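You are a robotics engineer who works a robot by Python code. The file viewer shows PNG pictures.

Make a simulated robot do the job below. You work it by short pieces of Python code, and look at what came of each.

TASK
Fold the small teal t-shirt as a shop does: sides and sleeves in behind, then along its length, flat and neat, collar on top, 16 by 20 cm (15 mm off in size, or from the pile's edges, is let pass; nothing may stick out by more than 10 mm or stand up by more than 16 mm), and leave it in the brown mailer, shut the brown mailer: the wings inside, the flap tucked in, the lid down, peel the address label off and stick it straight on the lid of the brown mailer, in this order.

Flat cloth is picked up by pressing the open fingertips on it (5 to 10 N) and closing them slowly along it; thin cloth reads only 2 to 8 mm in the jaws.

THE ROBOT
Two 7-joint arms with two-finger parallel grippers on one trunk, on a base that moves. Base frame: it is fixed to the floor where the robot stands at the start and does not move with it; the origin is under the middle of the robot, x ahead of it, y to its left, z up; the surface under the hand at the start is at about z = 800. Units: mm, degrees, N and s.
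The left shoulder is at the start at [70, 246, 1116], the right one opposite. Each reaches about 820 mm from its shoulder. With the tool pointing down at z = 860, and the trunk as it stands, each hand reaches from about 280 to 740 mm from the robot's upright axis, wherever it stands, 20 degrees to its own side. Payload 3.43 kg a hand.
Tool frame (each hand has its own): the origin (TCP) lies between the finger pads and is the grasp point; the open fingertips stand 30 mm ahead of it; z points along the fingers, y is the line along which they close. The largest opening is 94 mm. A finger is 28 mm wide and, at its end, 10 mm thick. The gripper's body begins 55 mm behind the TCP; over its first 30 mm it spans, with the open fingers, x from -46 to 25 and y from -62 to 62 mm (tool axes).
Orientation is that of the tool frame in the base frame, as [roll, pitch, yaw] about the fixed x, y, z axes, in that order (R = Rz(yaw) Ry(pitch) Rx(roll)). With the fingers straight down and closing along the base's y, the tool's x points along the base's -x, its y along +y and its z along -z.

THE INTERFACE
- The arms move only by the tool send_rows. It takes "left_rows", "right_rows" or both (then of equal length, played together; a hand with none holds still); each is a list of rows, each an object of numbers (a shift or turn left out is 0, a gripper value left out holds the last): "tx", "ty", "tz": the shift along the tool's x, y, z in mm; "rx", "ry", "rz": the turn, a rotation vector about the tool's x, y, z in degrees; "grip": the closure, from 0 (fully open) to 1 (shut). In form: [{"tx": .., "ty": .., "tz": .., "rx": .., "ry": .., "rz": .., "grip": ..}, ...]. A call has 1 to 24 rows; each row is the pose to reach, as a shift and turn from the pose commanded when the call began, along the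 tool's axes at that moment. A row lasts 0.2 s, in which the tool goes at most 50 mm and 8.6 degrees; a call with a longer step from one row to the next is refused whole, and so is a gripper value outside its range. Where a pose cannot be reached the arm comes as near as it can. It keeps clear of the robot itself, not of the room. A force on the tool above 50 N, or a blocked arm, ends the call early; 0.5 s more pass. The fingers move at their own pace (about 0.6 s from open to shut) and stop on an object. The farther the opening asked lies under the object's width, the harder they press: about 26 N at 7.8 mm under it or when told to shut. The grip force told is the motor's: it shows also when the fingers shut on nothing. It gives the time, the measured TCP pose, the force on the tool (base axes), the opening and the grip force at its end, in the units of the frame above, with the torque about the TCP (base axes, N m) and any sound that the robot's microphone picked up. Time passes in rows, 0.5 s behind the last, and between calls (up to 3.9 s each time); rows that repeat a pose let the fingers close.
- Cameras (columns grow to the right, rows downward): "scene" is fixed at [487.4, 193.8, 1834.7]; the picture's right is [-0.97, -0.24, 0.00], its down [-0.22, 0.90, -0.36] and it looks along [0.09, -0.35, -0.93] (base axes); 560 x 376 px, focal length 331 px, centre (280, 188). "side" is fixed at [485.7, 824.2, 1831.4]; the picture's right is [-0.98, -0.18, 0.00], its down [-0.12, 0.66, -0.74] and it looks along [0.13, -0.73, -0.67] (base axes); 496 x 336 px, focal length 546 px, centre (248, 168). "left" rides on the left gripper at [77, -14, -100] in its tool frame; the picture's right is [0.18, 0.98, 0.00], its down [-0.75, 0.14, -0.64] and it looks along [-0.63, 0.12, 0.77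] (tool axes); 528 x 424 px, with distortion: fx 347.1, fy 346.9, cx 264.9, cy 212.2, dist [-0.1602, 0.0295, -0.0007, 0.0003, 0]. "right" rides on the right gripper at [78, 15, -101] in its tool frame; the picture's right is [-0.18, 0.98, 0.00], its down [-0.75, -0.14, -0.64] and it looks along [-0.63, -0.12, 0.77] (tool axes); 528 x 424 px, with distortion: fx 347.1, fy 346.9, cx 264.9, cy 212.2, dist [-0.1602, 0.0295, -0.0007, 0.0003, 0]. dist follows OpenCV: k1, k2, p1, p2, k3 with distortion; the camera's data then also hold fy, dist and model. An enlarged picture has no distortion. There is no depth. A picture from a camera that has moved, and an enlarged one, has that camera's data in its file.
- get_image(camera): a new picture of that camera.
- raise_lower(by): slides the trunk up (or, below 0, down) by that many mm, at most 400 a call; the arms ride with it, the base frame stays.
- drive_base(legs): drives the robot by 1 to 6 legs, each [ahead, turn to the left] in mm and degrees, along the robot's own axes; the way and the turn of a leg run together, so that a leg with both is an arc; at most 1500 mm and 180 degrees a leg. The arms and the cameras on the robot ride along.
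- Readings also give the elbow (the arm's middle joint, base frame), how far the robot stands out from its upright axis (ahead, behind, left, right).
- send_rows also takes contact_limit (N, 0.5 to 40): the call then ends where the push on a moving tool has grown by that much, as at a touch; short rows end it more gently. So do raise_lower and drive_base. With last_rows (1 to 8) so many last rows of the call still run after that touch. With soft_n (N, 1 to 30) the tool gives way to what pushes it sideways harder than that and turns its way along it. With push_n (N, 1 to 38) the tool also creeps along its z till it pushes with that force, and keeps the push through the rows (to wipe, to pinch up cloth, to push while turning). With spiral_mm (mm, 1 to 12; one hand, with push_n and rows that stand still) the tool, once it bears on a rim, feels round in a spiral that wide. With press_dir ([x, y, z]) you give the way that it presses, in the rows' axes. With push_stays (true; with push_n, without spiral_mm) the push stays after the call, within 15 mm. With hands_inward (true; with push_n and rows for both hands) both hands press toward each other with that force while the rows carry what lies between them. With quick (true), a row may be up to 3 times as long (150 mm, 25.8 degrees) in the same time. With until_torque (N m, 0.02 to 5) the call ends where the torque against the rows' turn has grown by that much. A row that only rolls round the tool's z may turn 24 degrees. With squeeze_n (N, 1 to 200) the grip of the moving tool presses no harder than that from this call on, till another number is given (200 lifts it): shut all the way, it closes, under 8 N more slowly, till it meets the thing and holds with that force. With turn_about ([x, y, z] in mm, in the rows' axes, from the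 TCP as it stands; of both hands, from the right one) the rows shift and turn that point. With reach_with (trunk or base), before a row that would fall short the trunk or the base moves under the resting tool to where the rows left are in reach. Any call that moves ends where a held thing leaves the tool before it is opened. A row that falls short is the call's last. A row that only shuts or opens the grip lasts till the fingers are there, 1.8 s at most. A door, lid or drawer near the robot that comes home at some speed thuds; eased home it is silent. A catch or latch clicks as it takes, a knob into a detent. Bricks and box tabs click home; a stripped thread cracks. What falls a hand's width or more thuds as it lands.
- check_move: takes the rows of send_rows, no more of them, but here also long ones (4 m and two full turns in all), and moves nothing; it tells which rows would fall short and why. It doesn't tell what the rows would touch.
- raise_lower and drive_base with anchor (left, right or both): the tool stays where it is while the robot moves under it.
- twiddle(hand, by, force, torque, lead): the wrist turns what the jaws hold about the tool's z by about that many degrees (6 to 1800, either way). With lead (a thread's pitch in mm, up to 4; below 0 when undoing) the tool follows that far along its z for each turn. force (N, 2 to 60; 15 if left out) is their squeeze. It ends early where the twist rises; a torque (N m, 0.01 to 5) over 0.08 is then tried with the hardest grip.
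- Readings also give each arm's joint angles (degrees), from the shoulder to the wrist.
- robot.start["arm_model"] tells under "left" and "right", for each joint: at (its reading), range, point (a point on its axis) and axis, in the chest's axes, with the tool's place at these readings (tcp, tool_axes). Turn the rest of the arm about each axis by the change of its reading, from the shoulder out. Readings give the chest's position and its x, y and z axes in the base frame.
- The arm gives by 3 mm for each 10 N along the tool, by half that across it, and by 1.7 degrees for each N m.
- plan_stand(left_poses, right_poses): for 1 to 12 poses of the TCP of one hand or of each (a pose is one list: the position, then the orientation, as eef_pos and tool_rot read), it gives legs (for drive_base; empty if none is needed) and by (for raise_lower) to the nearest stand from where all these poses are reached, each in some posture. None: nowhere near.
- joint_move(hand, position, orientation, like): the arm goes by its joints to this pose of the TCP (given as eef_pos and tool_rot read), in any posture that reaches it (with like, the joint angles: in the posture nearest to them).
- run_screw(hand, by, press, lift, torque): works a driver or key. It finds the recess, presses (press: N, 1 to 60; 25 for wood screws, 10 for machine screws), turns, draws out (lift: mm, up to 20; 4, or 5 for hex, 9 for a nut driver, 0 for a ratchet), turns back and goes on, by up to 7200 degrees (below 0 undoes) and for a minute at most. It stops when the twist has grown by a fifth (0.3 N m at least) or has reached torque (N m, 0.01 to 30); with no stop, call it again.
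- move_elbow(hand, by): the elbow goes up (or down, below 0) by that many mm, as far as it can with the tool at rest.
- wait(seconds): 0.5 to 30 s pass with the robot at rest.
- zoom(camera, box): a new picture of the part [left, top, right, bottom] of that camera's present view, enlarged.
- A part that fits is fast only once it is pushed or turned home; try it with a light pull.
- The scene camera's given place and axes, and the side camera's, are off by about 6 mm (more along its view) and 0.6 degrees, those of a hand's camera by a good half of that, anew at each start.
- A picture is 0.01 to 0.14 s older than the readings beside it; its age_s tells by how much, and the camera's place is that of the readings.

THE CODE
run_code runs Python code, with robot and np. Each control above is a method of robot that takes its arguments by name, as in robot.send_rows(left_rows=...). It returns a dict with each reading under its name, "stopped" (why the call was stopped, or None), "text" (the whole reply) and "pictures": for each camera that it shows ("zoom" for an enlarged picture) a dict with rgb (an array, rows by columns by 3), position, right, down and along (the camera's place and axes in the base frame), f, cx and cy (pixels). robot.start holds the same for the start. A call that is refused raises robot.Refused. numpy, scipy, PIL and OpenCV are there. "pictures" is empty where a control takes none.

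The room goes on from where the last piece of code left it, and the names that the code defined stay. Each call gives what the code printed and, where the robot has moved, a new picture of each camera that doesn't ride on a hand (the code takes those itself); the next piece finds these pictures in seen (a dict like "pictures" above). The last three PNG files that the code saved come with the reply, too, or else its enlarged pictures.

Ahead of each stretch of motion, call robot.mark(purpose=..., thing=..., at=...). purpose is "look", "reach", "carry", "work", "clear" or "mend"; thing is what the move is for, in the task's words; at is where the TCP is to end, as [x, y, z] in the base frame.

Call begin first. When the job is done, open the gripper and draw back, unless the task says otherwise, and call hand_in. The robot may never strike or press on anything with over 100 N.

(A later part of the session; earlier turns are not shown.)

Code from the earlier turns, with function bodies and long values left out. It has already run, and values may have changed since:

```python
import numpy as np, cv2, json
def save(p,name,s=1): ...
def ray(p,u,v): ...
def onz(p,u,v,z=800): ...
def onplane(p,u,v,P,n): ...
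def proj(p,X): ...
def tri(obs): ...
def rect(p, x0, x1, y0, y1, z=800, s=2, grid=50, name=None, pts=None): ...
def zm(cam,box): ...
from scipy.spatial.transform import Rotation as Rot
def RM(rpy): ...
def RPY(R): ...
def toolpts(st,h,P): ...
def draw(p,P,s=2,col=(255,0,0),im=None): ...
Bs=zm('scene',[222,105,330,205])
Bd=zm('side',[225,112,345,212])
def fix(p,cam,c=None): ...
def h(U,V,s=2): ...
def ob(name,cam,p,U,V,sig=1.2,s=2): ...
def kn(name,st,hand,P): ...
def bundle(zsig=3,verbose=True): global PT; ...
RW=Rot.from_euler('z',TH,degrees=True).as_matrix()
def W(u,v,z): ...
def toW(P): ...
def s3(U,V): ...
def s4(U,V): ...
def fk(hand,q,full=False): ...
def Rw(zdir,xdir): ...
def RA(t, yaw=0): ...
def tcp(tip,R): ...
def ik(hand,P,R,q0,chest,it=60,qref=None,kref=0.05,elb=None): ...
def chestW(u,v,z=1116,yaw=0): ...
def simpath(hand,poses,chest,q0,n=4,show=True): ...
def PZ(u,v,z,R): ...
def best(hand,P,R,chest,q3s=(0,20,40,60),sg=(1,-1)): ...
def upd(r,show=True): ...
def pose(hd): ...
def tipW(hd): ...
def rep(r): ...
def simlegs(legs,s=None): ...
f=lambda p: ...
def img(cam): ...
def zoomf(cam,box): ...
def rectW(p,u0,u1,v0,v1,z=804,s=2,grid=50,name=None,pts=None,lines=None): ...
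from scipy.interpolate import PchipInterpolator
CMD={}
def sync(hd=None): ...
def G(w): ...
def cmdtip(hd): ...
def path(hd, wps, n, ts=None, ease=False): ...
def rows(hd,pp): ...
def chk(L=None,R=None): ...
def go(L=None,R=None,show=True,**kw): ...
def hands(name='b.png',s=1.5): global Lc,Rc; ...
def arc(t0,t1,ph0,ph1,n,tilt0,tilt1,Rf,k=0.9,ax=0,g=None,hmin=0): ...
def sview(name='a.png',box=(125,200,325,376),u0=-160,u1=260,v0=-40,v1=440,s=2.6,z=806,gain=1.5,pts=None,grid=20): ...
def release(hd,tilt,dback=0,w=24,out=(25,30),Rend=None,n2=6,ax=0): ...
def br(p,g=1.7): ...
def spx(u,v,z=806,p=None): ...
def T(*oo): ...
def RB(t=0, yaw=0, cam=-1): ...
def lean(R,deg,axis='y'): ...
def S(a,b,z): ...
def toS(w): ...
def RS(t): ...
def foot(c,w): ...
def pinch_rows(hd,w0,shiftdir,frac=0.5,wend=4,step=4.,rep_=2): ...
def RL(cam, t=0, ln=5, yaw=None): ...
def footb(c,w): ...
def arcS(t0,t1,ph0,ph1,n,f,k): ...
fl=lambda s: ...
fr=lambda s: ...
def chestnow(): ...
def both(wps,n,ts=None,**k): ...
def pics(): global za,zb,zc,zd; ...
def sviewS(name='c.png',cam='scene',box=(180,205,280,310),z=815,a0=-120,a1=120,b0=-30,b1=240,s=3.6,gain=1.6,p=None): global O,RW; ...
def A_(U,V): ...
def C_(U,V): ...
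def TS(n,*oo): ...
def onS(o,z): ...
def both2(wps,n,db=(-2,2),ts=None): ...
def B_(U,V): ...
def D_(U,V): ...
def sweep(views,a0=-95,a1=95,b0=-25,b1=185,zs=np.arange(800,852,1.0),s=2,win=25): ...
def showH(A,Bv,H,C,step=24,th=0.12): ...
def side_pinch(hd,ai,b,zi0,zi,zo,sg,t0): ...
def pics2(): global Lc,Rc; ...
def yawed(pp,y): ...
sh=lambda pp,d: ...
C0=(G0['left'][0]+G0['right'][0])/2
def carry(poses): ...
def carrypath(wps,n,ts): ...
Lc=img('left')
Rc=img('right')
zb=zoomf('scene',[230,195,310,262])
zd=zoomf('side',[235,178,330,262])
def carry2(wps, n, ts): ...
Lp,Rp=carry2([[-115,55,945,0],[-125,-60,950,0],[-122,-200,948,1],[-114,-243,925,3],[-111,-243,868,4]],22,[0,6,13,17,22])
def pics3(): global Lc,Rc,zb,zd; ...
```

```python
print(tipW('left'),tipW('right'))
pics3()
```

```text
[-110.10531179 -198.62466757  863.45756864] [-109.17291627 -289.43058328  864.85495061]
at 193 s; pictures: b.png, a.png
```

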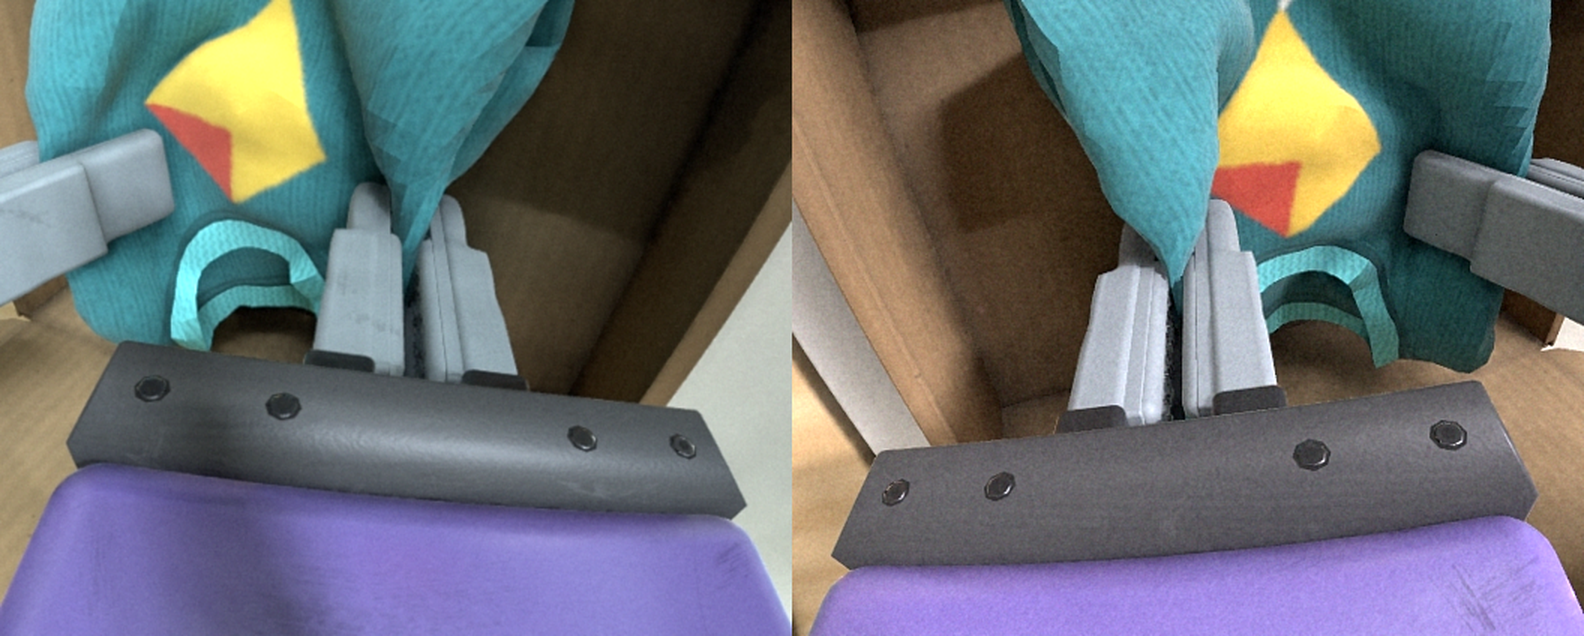

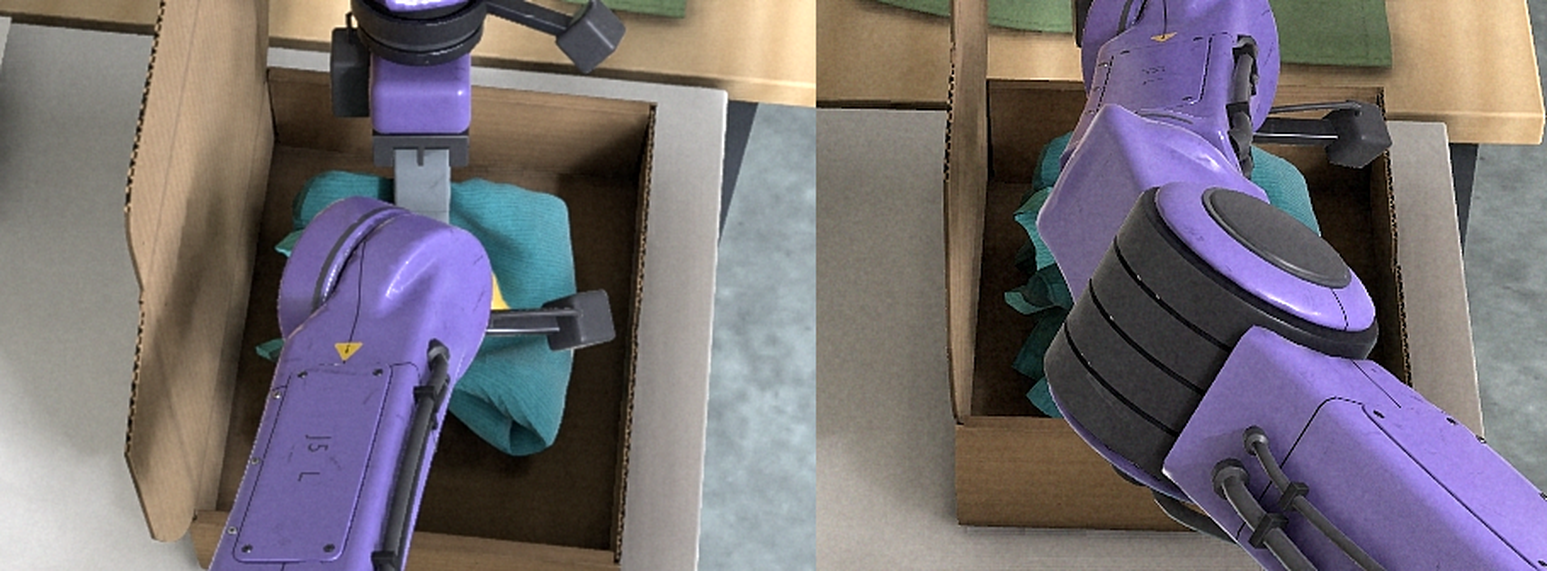

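```python
print(cmdtip('left'),cmdtip('right'))
L_,R_=carry2([[-111,-243,868,4],[-110,-243,854,4],[-118,-243,836,4]],6,[0,1,2.2])
print(L_[0][0],R_[0][0],L_[-1][0],R_[-1][0])
if chk(L_,R_):
    robot.mark(purpose='carry',thing='small teal t-shirt',at=list(map(float,tcp(W(*L_[-1][0]),L_[-1][1]))))
    r=go(L_,R_)
    pics3()
```

```text
[-110.26133427 -197.60684851  868.39040503] [-111.73866573 -288.39315149  867.60959497]
[-109.51537131 -197.60684851  863.3637423 ] [-110.99270276 -288.39315149  862.58293225] [-117.26133427 -197.60684851  836.39040503] [-118.73866573 -288.39315149  835.60959497]
every row is in reach
!! left off by 5.4
t 194.5 stopped: None base [181.1, 102.7, -21.1] chest z 1167.9
  extra {"left joints allow a turn about the tool's z of": [290.0, -70.0], "right joints allow a turn about the tool's z of": [200.0, -190.0]}
  left tip [-116.6 -198.3  831.1] z [-0.   -0.3  -0.95] x [-1.    0.02 -0.  ] F [-0.4 -1.1 -1.1] w 9.0 gf 21.3 q [93, -18, 58, 53, -53, -57, 110] elb [-117.  178. 1166.]
  right tip [-116.3 -288.9  833.4] z [-0.04  0.3  -0.95] x [-0.99 -0.1   0.01] F [-0.3  0.1  0. ] w 8.3 gf 26.2 q [82, 42, 80, 64, -42, -96, 12] elb [-422. -284. 1132.]
at 195 s; pictures: scene, side, b.png, a.png
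```

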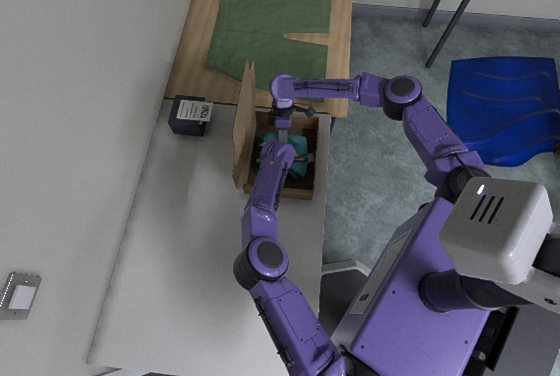

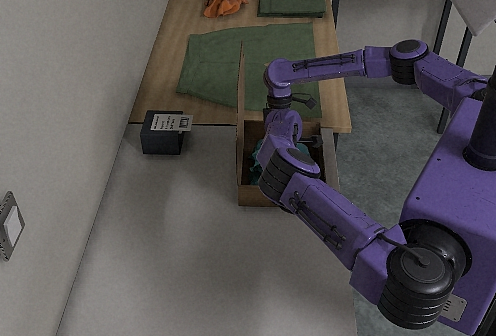

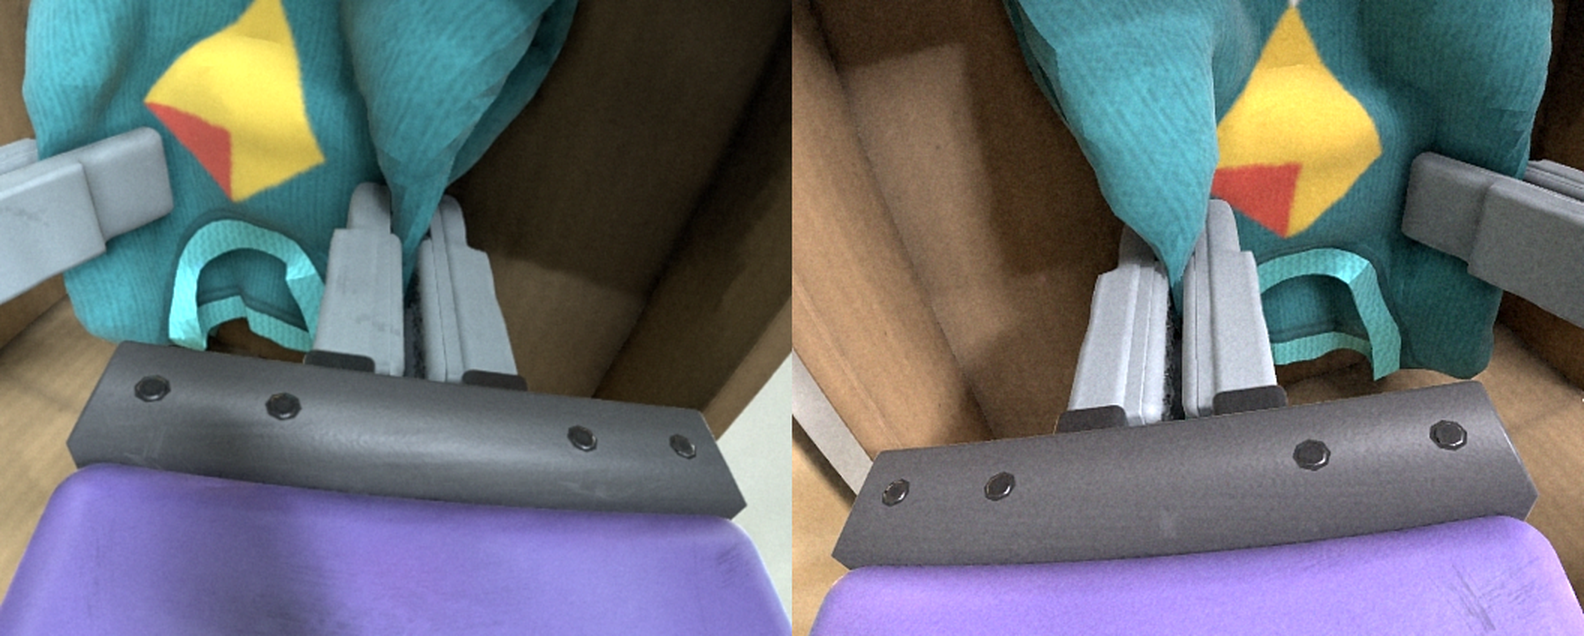

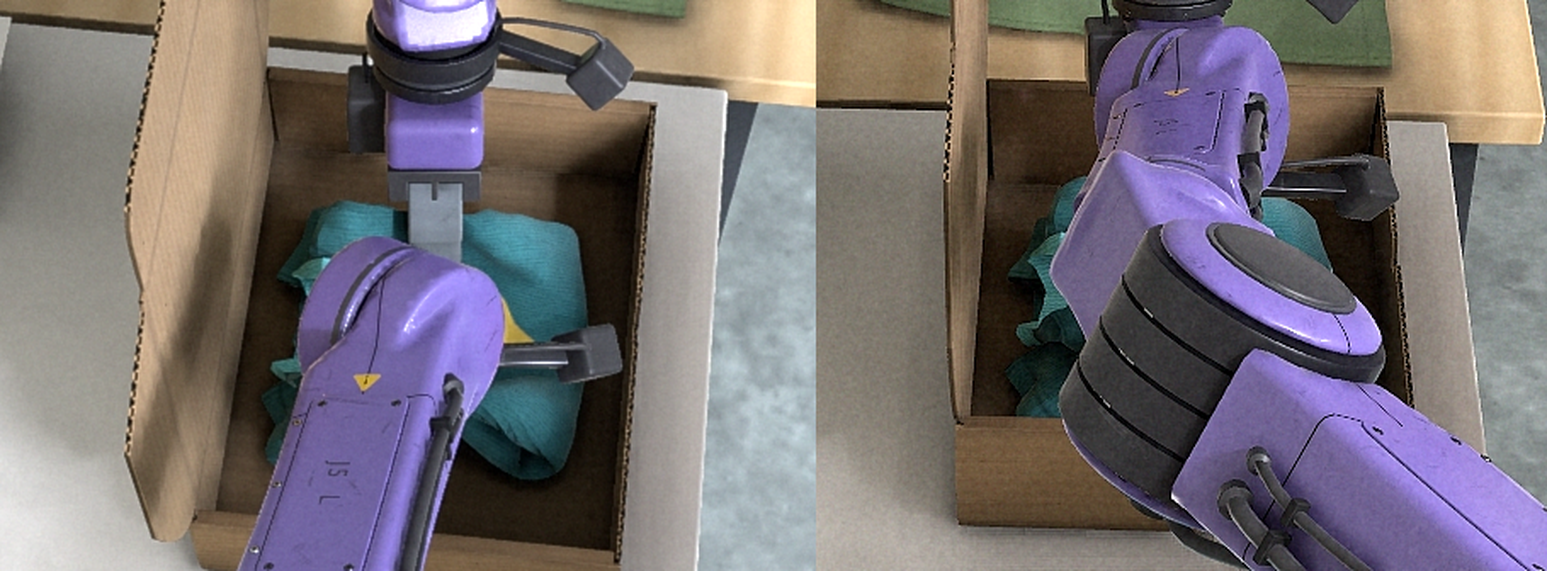

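```python
L_,R_=carry2([[-118,-243,836,4],[-121,-243,825,4],[-121,-243,817,4]],5,[0,1,2])
if chk(L_,R_):
    robot.mark(purpose='carry',thing='small teal t-shirt',at=list(map(float,tcp(W(*L_[-1][0]),L_[-1][1]))))
    r=go(L_,R_)
    pics3()
```

```text
every row is in reach
t 198.0 stopped: None base [181.1, 102.7, -21.1] chest z 1168.0
  extra {"left joints allow a turn about the tool's z of": [280.0, -70.0], "right joints allow a turn about the tool's z of": [200.0, -190.0]}
  left tip [-120.8 -198.2  814.4] z [-0.   -0.3  -0.95] x [-1.    0.02 -0.  ] F [ 0.1 -0.1  4.6] w 9.0 gf 21.3 q [91, -19, 56, 52, -54, -55, 109] elb [-121.  176. 1157.]
  right tip [-119.9 -289.2  815.5] z [-0.04  0.3  -0.95] x [-0.99 -0.1   0.01] F [-0.3 -0.3  1.4] w 8.4 gf 25.8 q [81, 42, 80, 63, -43, -93, 10] elb [-421. -282. 1125.]
at 198 s; pictures: scene, side, b.png, a.png
```

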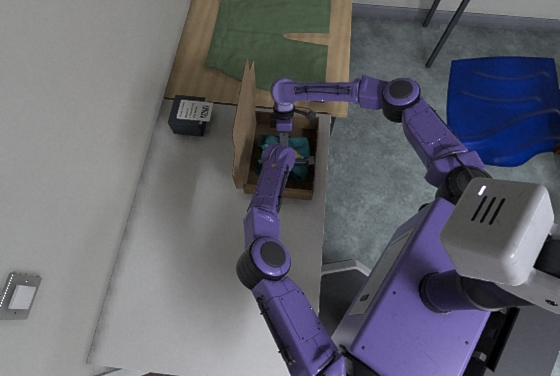

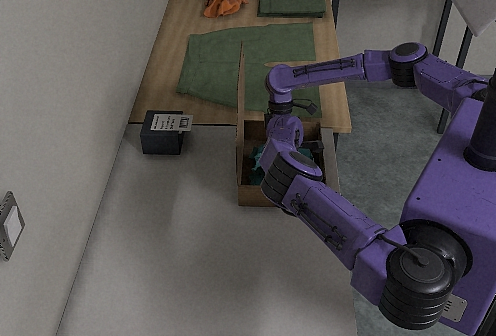

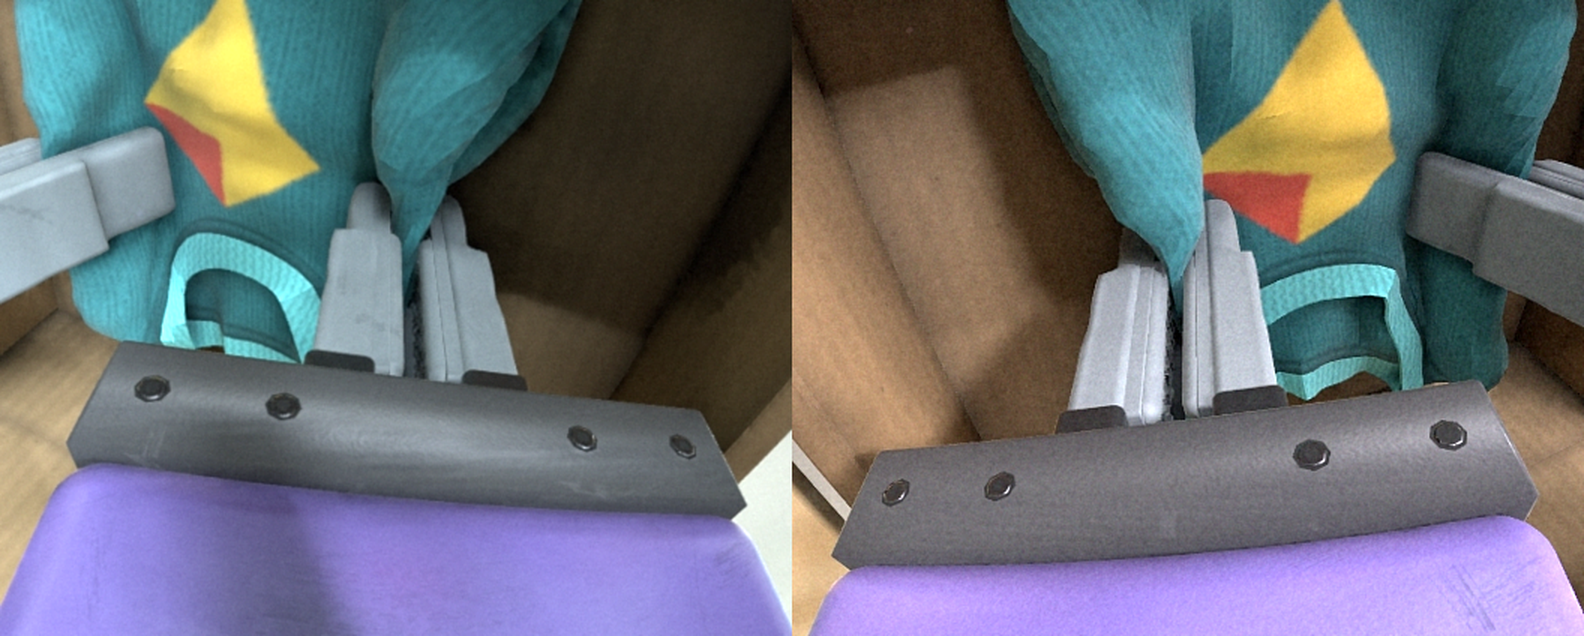

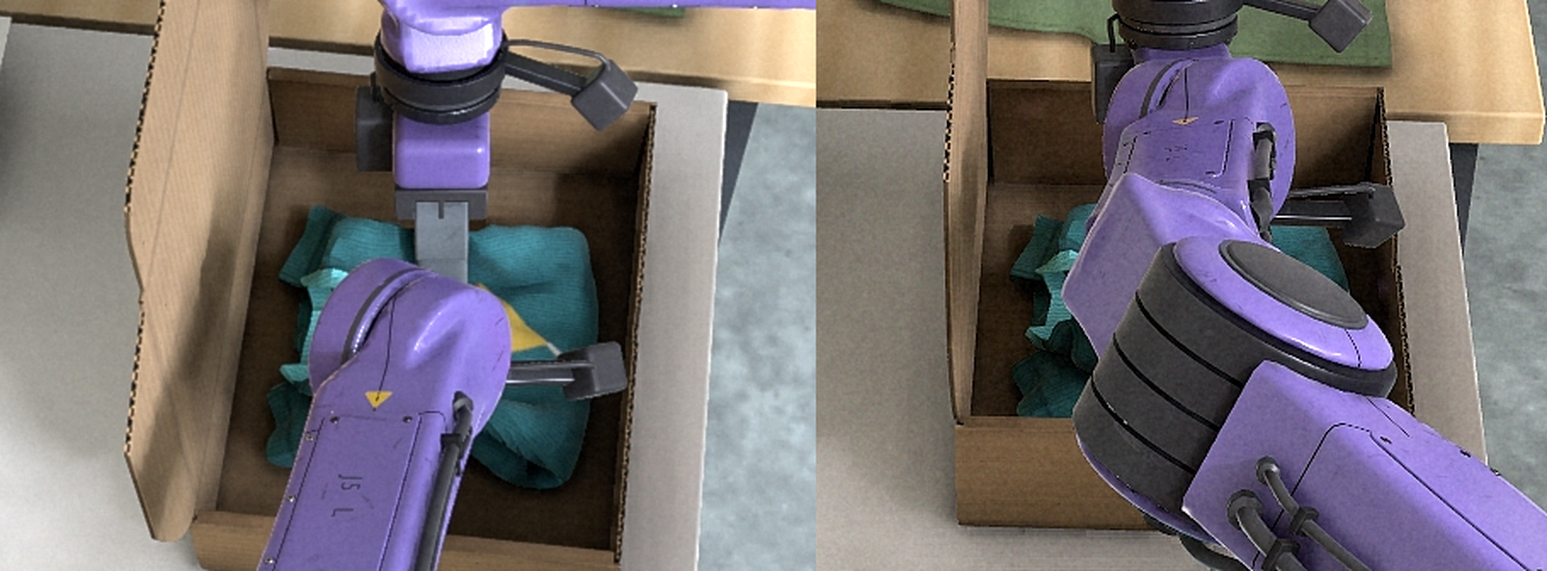

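```python
ut=lambda R,d:Rot.from_rotvec(RW@np.array([1.,0,0])*np.radians(d)).as_matrix()@R
tl=cmdtip('left');tr=cmdtip('right');Rl=CMD['left'][1];Rr=CMD['right'][1]
print((RW.T@ut(Rl,9)[:,2]).round(2),(RW.T@ut(Rr,-9)[:,2]).round(2))
L_=path('left',[(tl+[0,9,1],ut(Rl,5),28),(tl+[0,20,2],ut(Rl,9),50),(tl+[0,22,22],ut(Rl,9),50),(tl+[-5,30,110],ut(Rl,7),50)],12,ts=[3,6,8,12])
R_=path('right',[(tr+[0,-9,1],ut(Rr,-5),28),(tr+[0,-20,2],ut(Rr,-9),50),(tr+[0,-22,22],ut(Rr,-9),50),(tr+[-5,-30,110],ut(Rr,-7),50)],12,ts=[3,6,8,12])
ok=chk(L_,R_)
```

```text
[-0.   -0.15 -0.99] [-0.04  0.15 -0.99]
every row is in reach
at 198 s; pictures: scene, side
```

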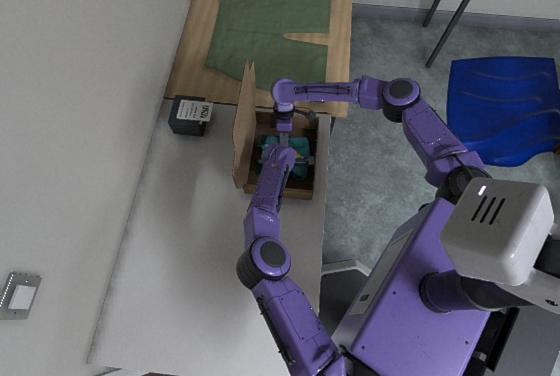

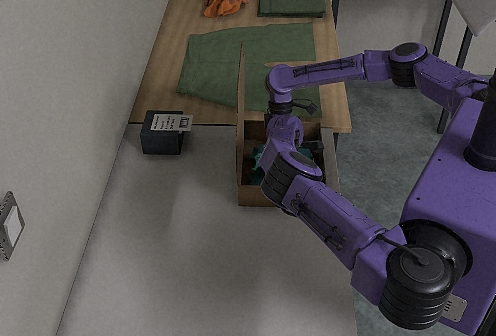

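```python
robot.mark(purpose='clear',thing='small teal t-shirt',at=list(map(float,tcp(W(*L_[-1][0]),L_[-1][1]))))
r=go(L_[:6],R_[:6])
pics3()
```

```text
!! left off by 5.2
t 199.9 stopped: None base [181.1, 102.7, -21.1] chest z 1167.9
  extra {"left joints allow a turn about the tool's z of": [290.0, -60.0], "right joints allow a turn about the tool's z of": [210.0, -190.0]}
  left tip [-119.5 -178.3  814.3] z [-0.   -0.15 -0.99] x [-1.    0.02 -0.  ] F [-0.2 -0.9  0. ] w 50.1 gf 0.3 q [90, -22, 56, 46, -46, -68, 110] elb [-134.  167. 1153.]
  right tip [-119.6 -308.8  816.4] z [-0.05  0.15 -0.99] x [-0.99 -0.1   0.03] F [-0.3  0.3 -0.2] w 50.4 gf 0.0 q [84, 43, 76, 67, -52, -90, 14] elb [-425. -286. 1137.]
at 201 s; pictures: scene, side, b.png, a.png
```

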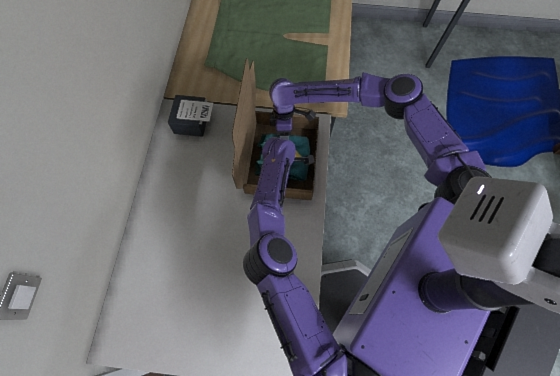

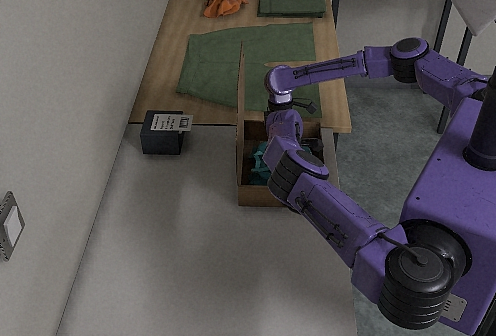

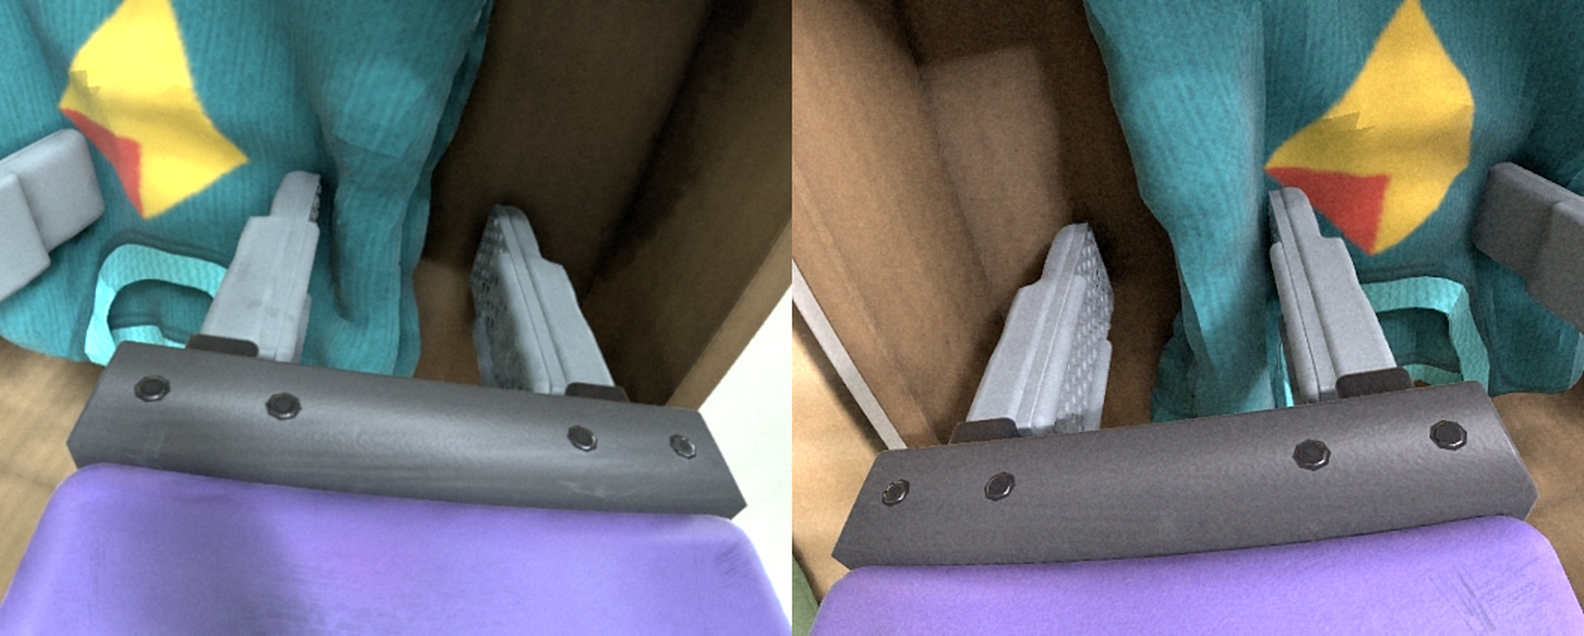

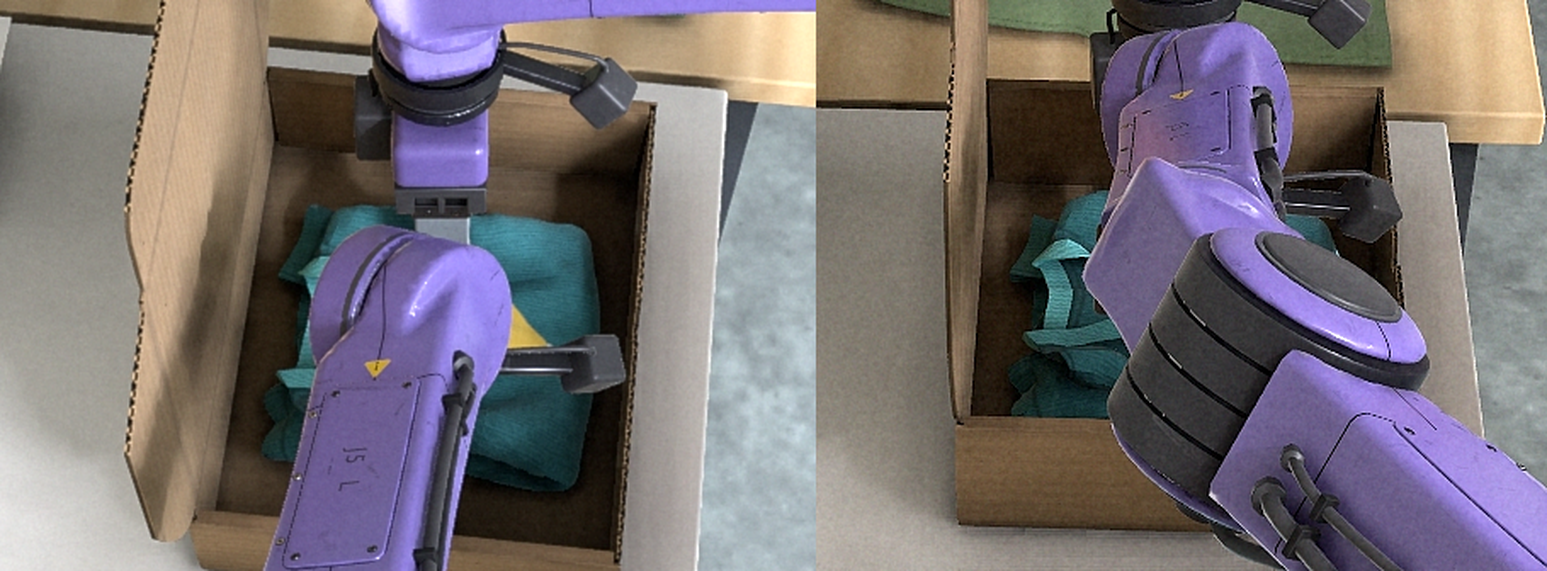

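```python
a=rectW(Lc,-240,0,-380,-100,z=815,s=2.6,grid=20);b=rectW(Rc,-240,0,-380,-100,z=815,s=2.6,grid=20)
save(np.hstack([a,b]),'b.png',1)
a=rectW(zb,-240,0,-380,-100,z=815,s=2.6,grid=20);b=rectW(zd,-240,0,-380,-100,z=815,s=2.6,grid=20)
save(np.hstack([np.clip(a*1.6,0,255).astype(np.uint8),np.clip(b*1.6,0,255).astype(np.uint8)]),'a.png',1)
print(toW(Lc['position']),toW(Rc['position']))
```

```text
[-197.19369525 -171.21264255  951.81212594] [-194.23861799 -320.56053001  950.15005557]
at 201 s; pictures: b.png, a.png
```

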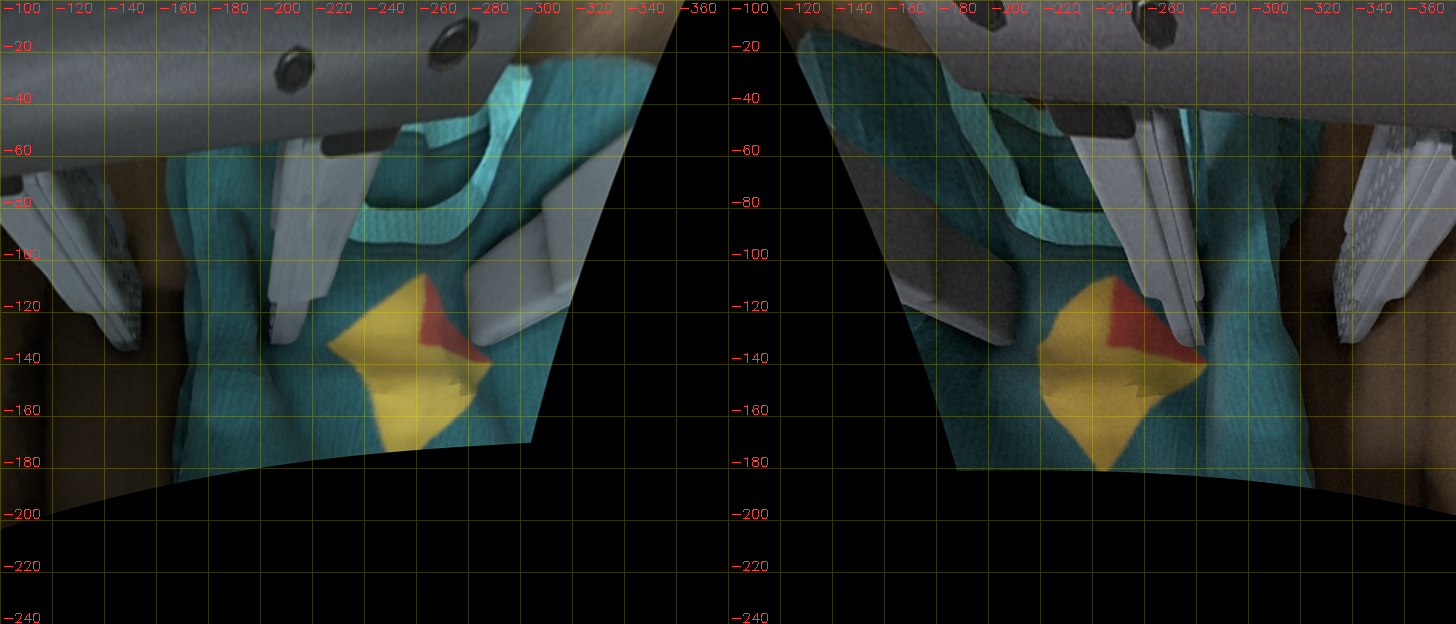

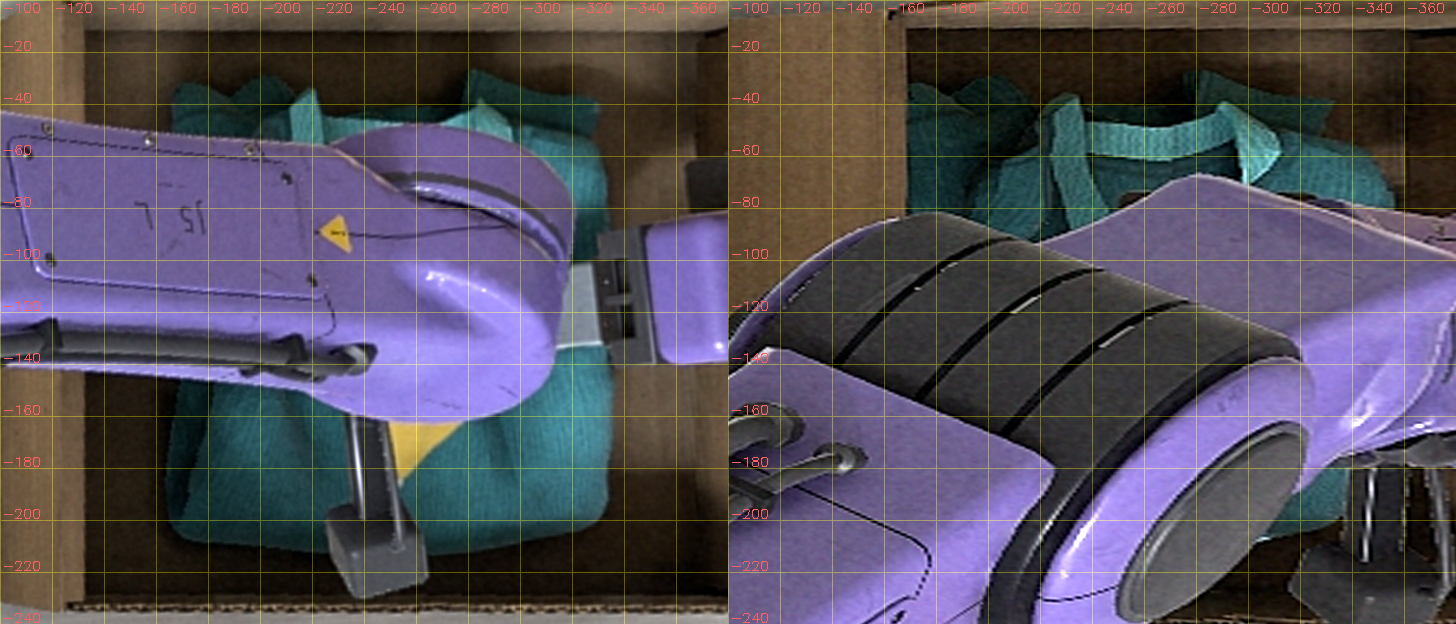

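```python
tl=cmdtip('left');tr=cmdtip('right');Rl=CMD['left'][1];Rr=CMD['right'][1]
L_=path('left',[(tl+[0,9,0],None,46),(tl+[0,18,2],ut(Rl,3),34),(tl+[0,19,4],ut(Rl,3),30)],7,ts=[3,6,7])
R_=path('right',[(tr+[0,-9,-1.5],None,46),(tr+[0,-18,0.5],ut(Rr,-3),34),(tr+[0,-19,2.5],ut(Rr,-3),30)],7,ts=[3,6,7])
if chk(L_,R_):
    robot.mark(purpose='work',thing='small teal t-shirt',at=list(map(float,tcp(W(*L_[-1][0]),L_[-1][1]))))
    r=go(L_,R_)
    pics3()
```

```text
every row is in reach
!! left off by 5.5
t 206.1 stopped: None base [181.1, 102.7, -21.1] chest z 1165.1
  extra {"left joints allow a turn about the tool's z of": [290.0, -60.0], "right joints allow a turn about the tool's z of": [210.0, -190.0]}
  left tip [-120.3 -159.5  817.9] z [-0.01 -0.1  -1.  ] x [-1.    0.02  0.01] F [-0.1 -0.4 -0.5] w 29.5 gf 0.1 q [93, -19, 57, 51, -46, -71, 112] elb [-123.  174. 1162.]
  right tip [-119.4 -328.6  819.2] z [-0.05  0.1  -0.99] x [-0.99 -0.1   0.04] F [-0.1  0.4 -0.3] w 30.0 gf 0.5 q [85, 43, 75, 66, -54, -90, 13] elb [-422. -285. 1139.]
at 206 s; pictures: scene, side, b.png, a.png
```

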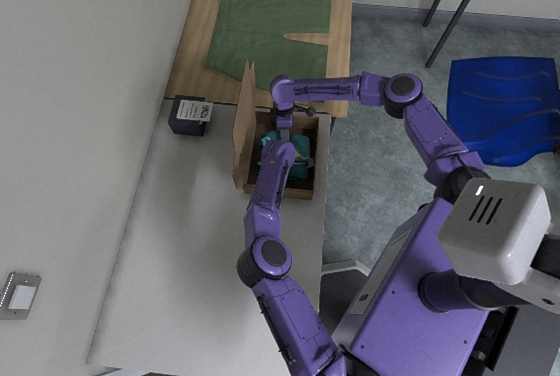

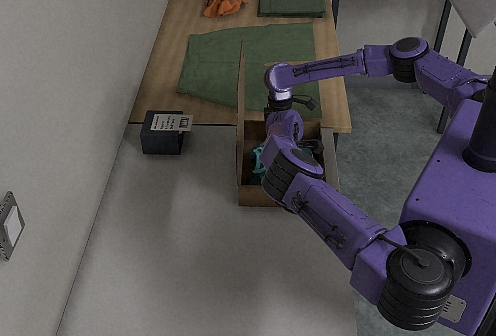

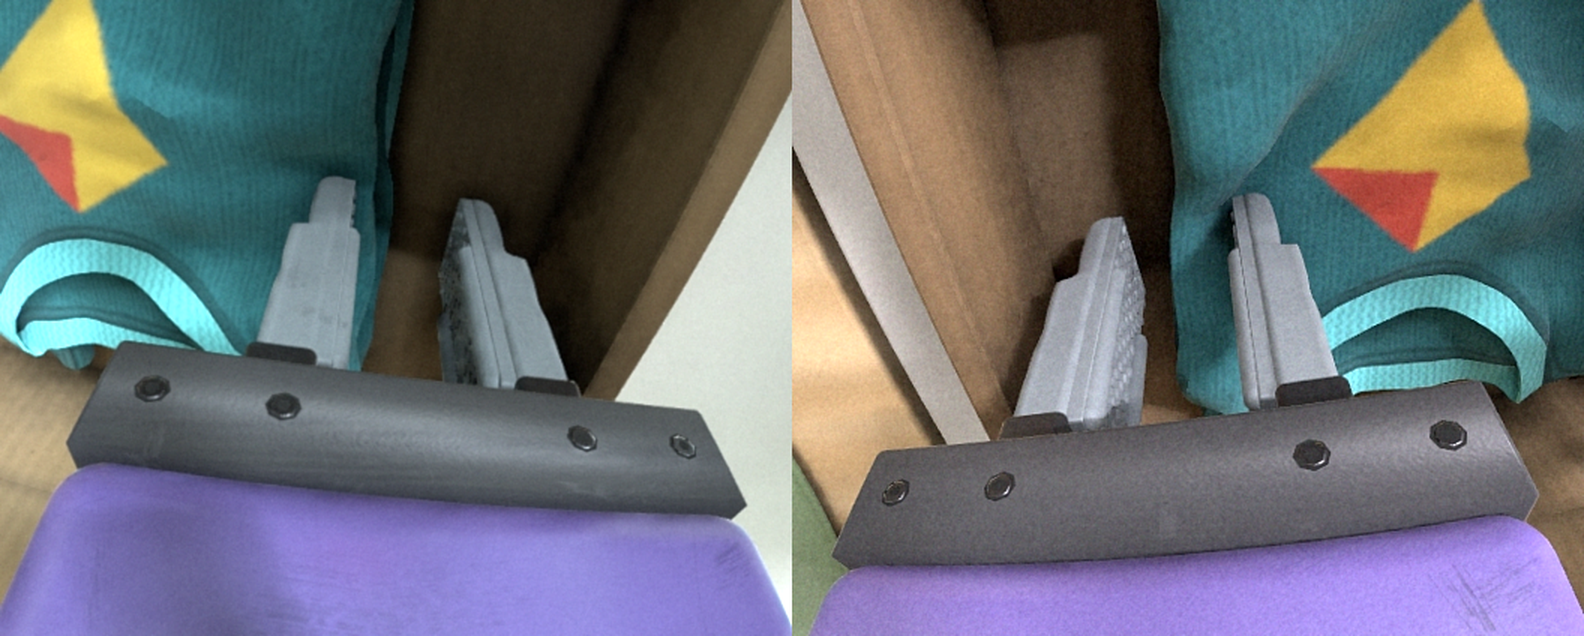

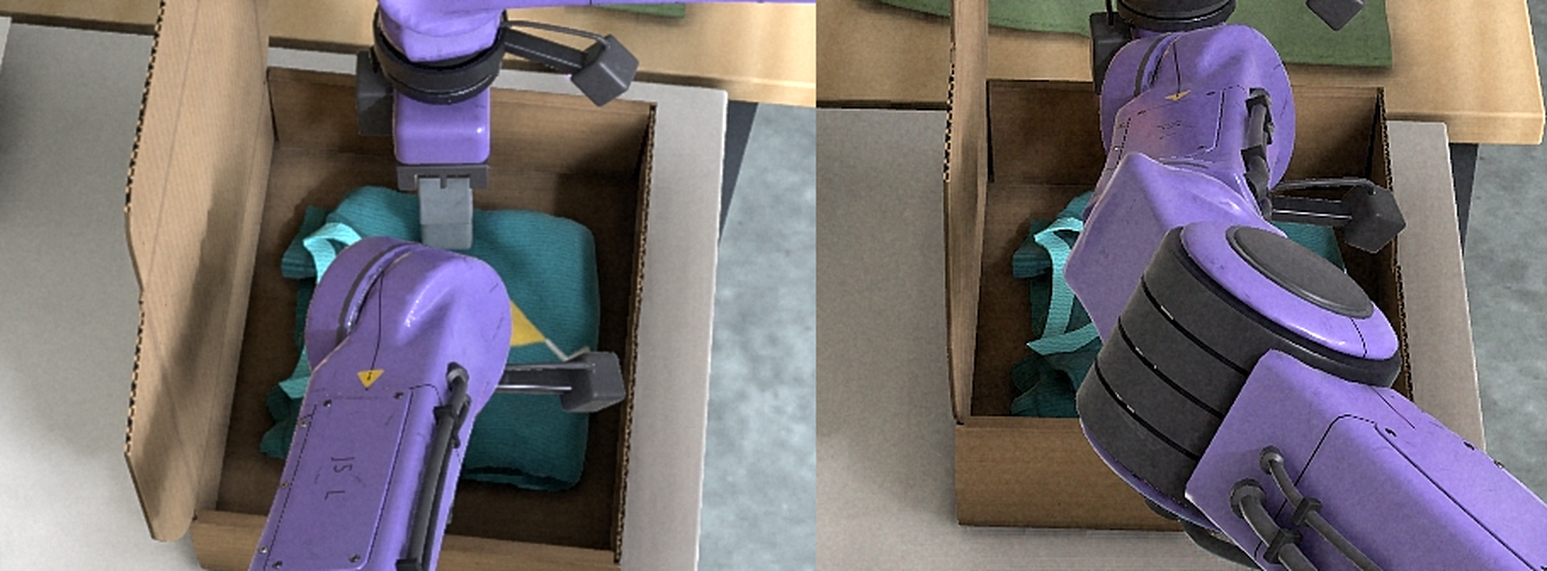

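```python
tl=cmdtip('left');tr=cmdtip('right');Rl=CMD['left'][1];Rr=CMD['right'][1]
L_=path('left',[(tl+[0,1,20],None,None),(tl+[-12,3,70],None,None),(tl+[-70,12,130],ut(Rl,-5),None)],9,ts=[2.5,5,9])
R_=path('right',[(tr+[0,-1,20],None,None),(tr+[-12,-3,70],None,None),(tr+[-70,-12,130],ut(Rr,5),None)],9,ts=[2.5,5,9])
if chk(L_,R_):
    robot.mark(purpose='clear',thing='small teal t-shirt',at=list(map(float,tcp(W(*L_[-1][0]),L_[-1][1]))))
    r=go(L_,R_)
    pics3()
```

```text
every row is in reach
!! left off by 5.1
t 208.4 stopped: None base [181.1, 102.7, -21.1] chest z 1165.7
  extra {"left joints allow a turn about the tool's z of": [320.0, -50.0], "right joints allow a turn about the tool's z of": [220.0, -220.0]}
  left tip [-190.3 -147.5  948.4] z [-0.   -0.18 -0.98] x [-1.    0.02 -0.  ] F [-0.1 -0.8 -1.2] w 29.5 gf 0.0 q [114, -13, 66, 76, -43, -71, 128] elb [-115.  203. 1266.]
  right tip [-188.4 -340.4  950. ] z [-0.05  0.18 -0.98] x [-0.99 -0.1   0.03] F [-0.4 -0.5 -0.4] w 30.0 gf 0.1 q [101, 59, 75, 82, -39, -109, 22] elb [-505. -308. 1190.]
at 208 s; pictures: scene, side, b.png, a.png
```

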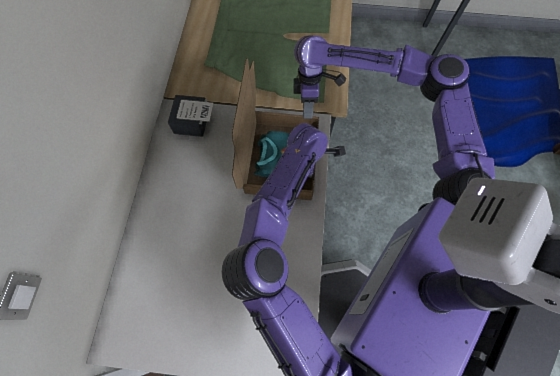

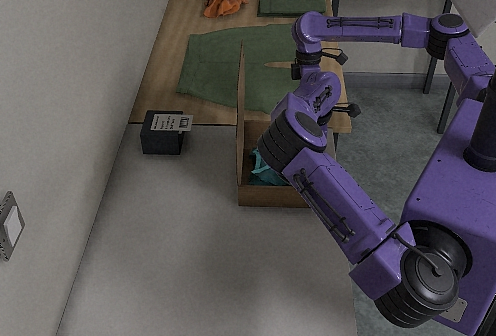

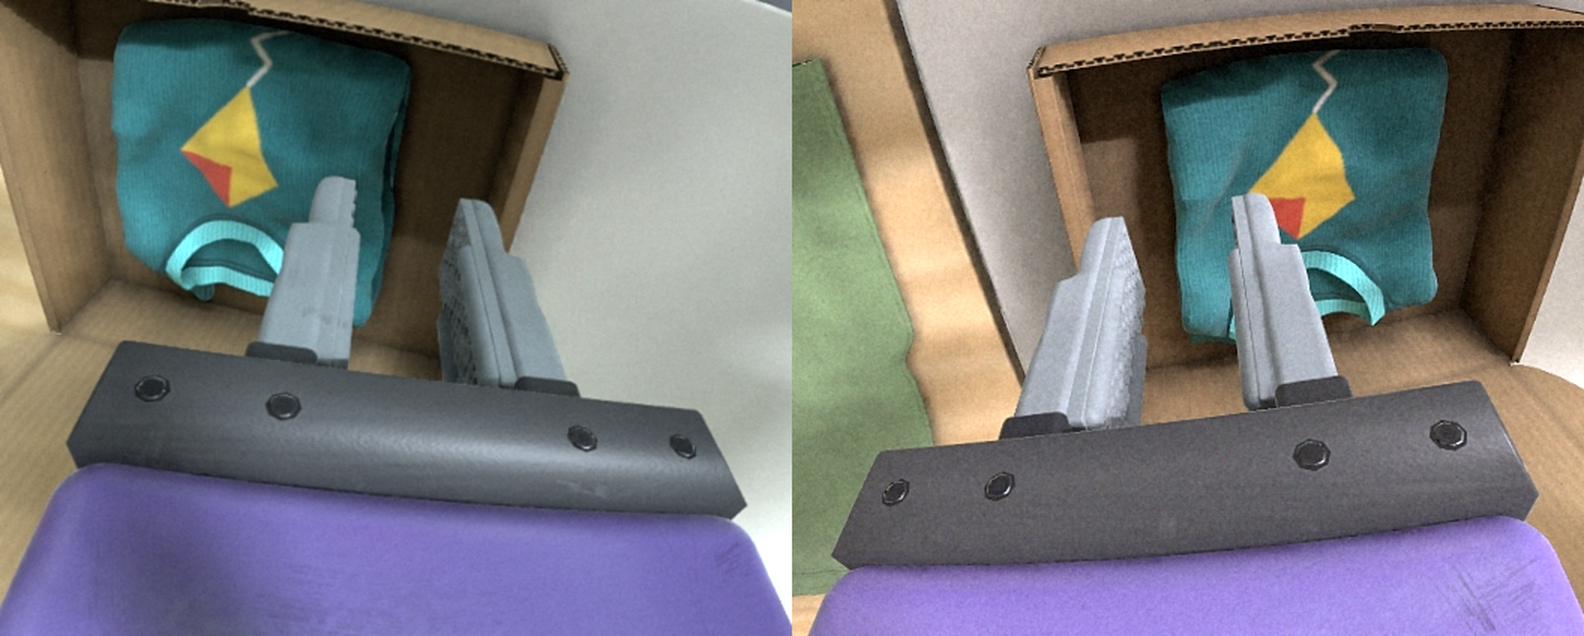

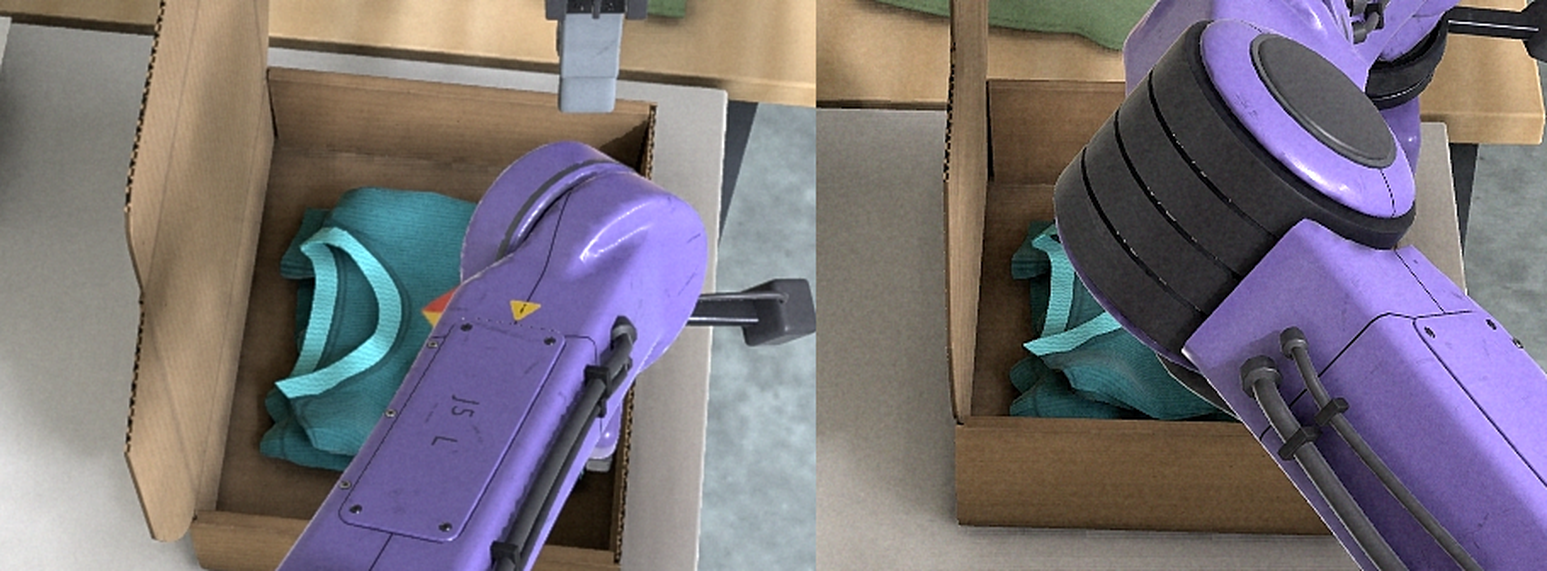

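```python
Lz=zoomf('left',[50,0,310,230]);Rz_=zoomf('right',[220,10,480,240])
a=rectW(Lz,-240,0,-380,-100,z=820,s=2.6,grid=20);b=rectW(Rz_,-240,0,-380,-100,z=820,s=2.6,grid=20)
save(np.clip(np.hstack([a,b])*1.4,0,255).astype(np.uint8),'b.png',1)
a=rectW(zb,-240,0,-380,-100,z=810,s=2.6,grid=20);b=rectW(zd,-240,0,-380,-100,z=810,s=2.6,grid=20)
save(np.hstack([np.clip(a*1.6,0,255).astype(np.uint8),np.clip(b*1.6,0,255).astype(np.uint8)]),'a.png',1)
save(np.hstack([br(Lz,1.4),br(Rz_,1.4)]),'c.png',1.6)
print(Lz['rgb'].shape,Rz_['rgb'].shape)
```

```text
(425, 528, 3) (425, 528, 3)
at 208 s; pictures: b.png, a.png, c.png
```

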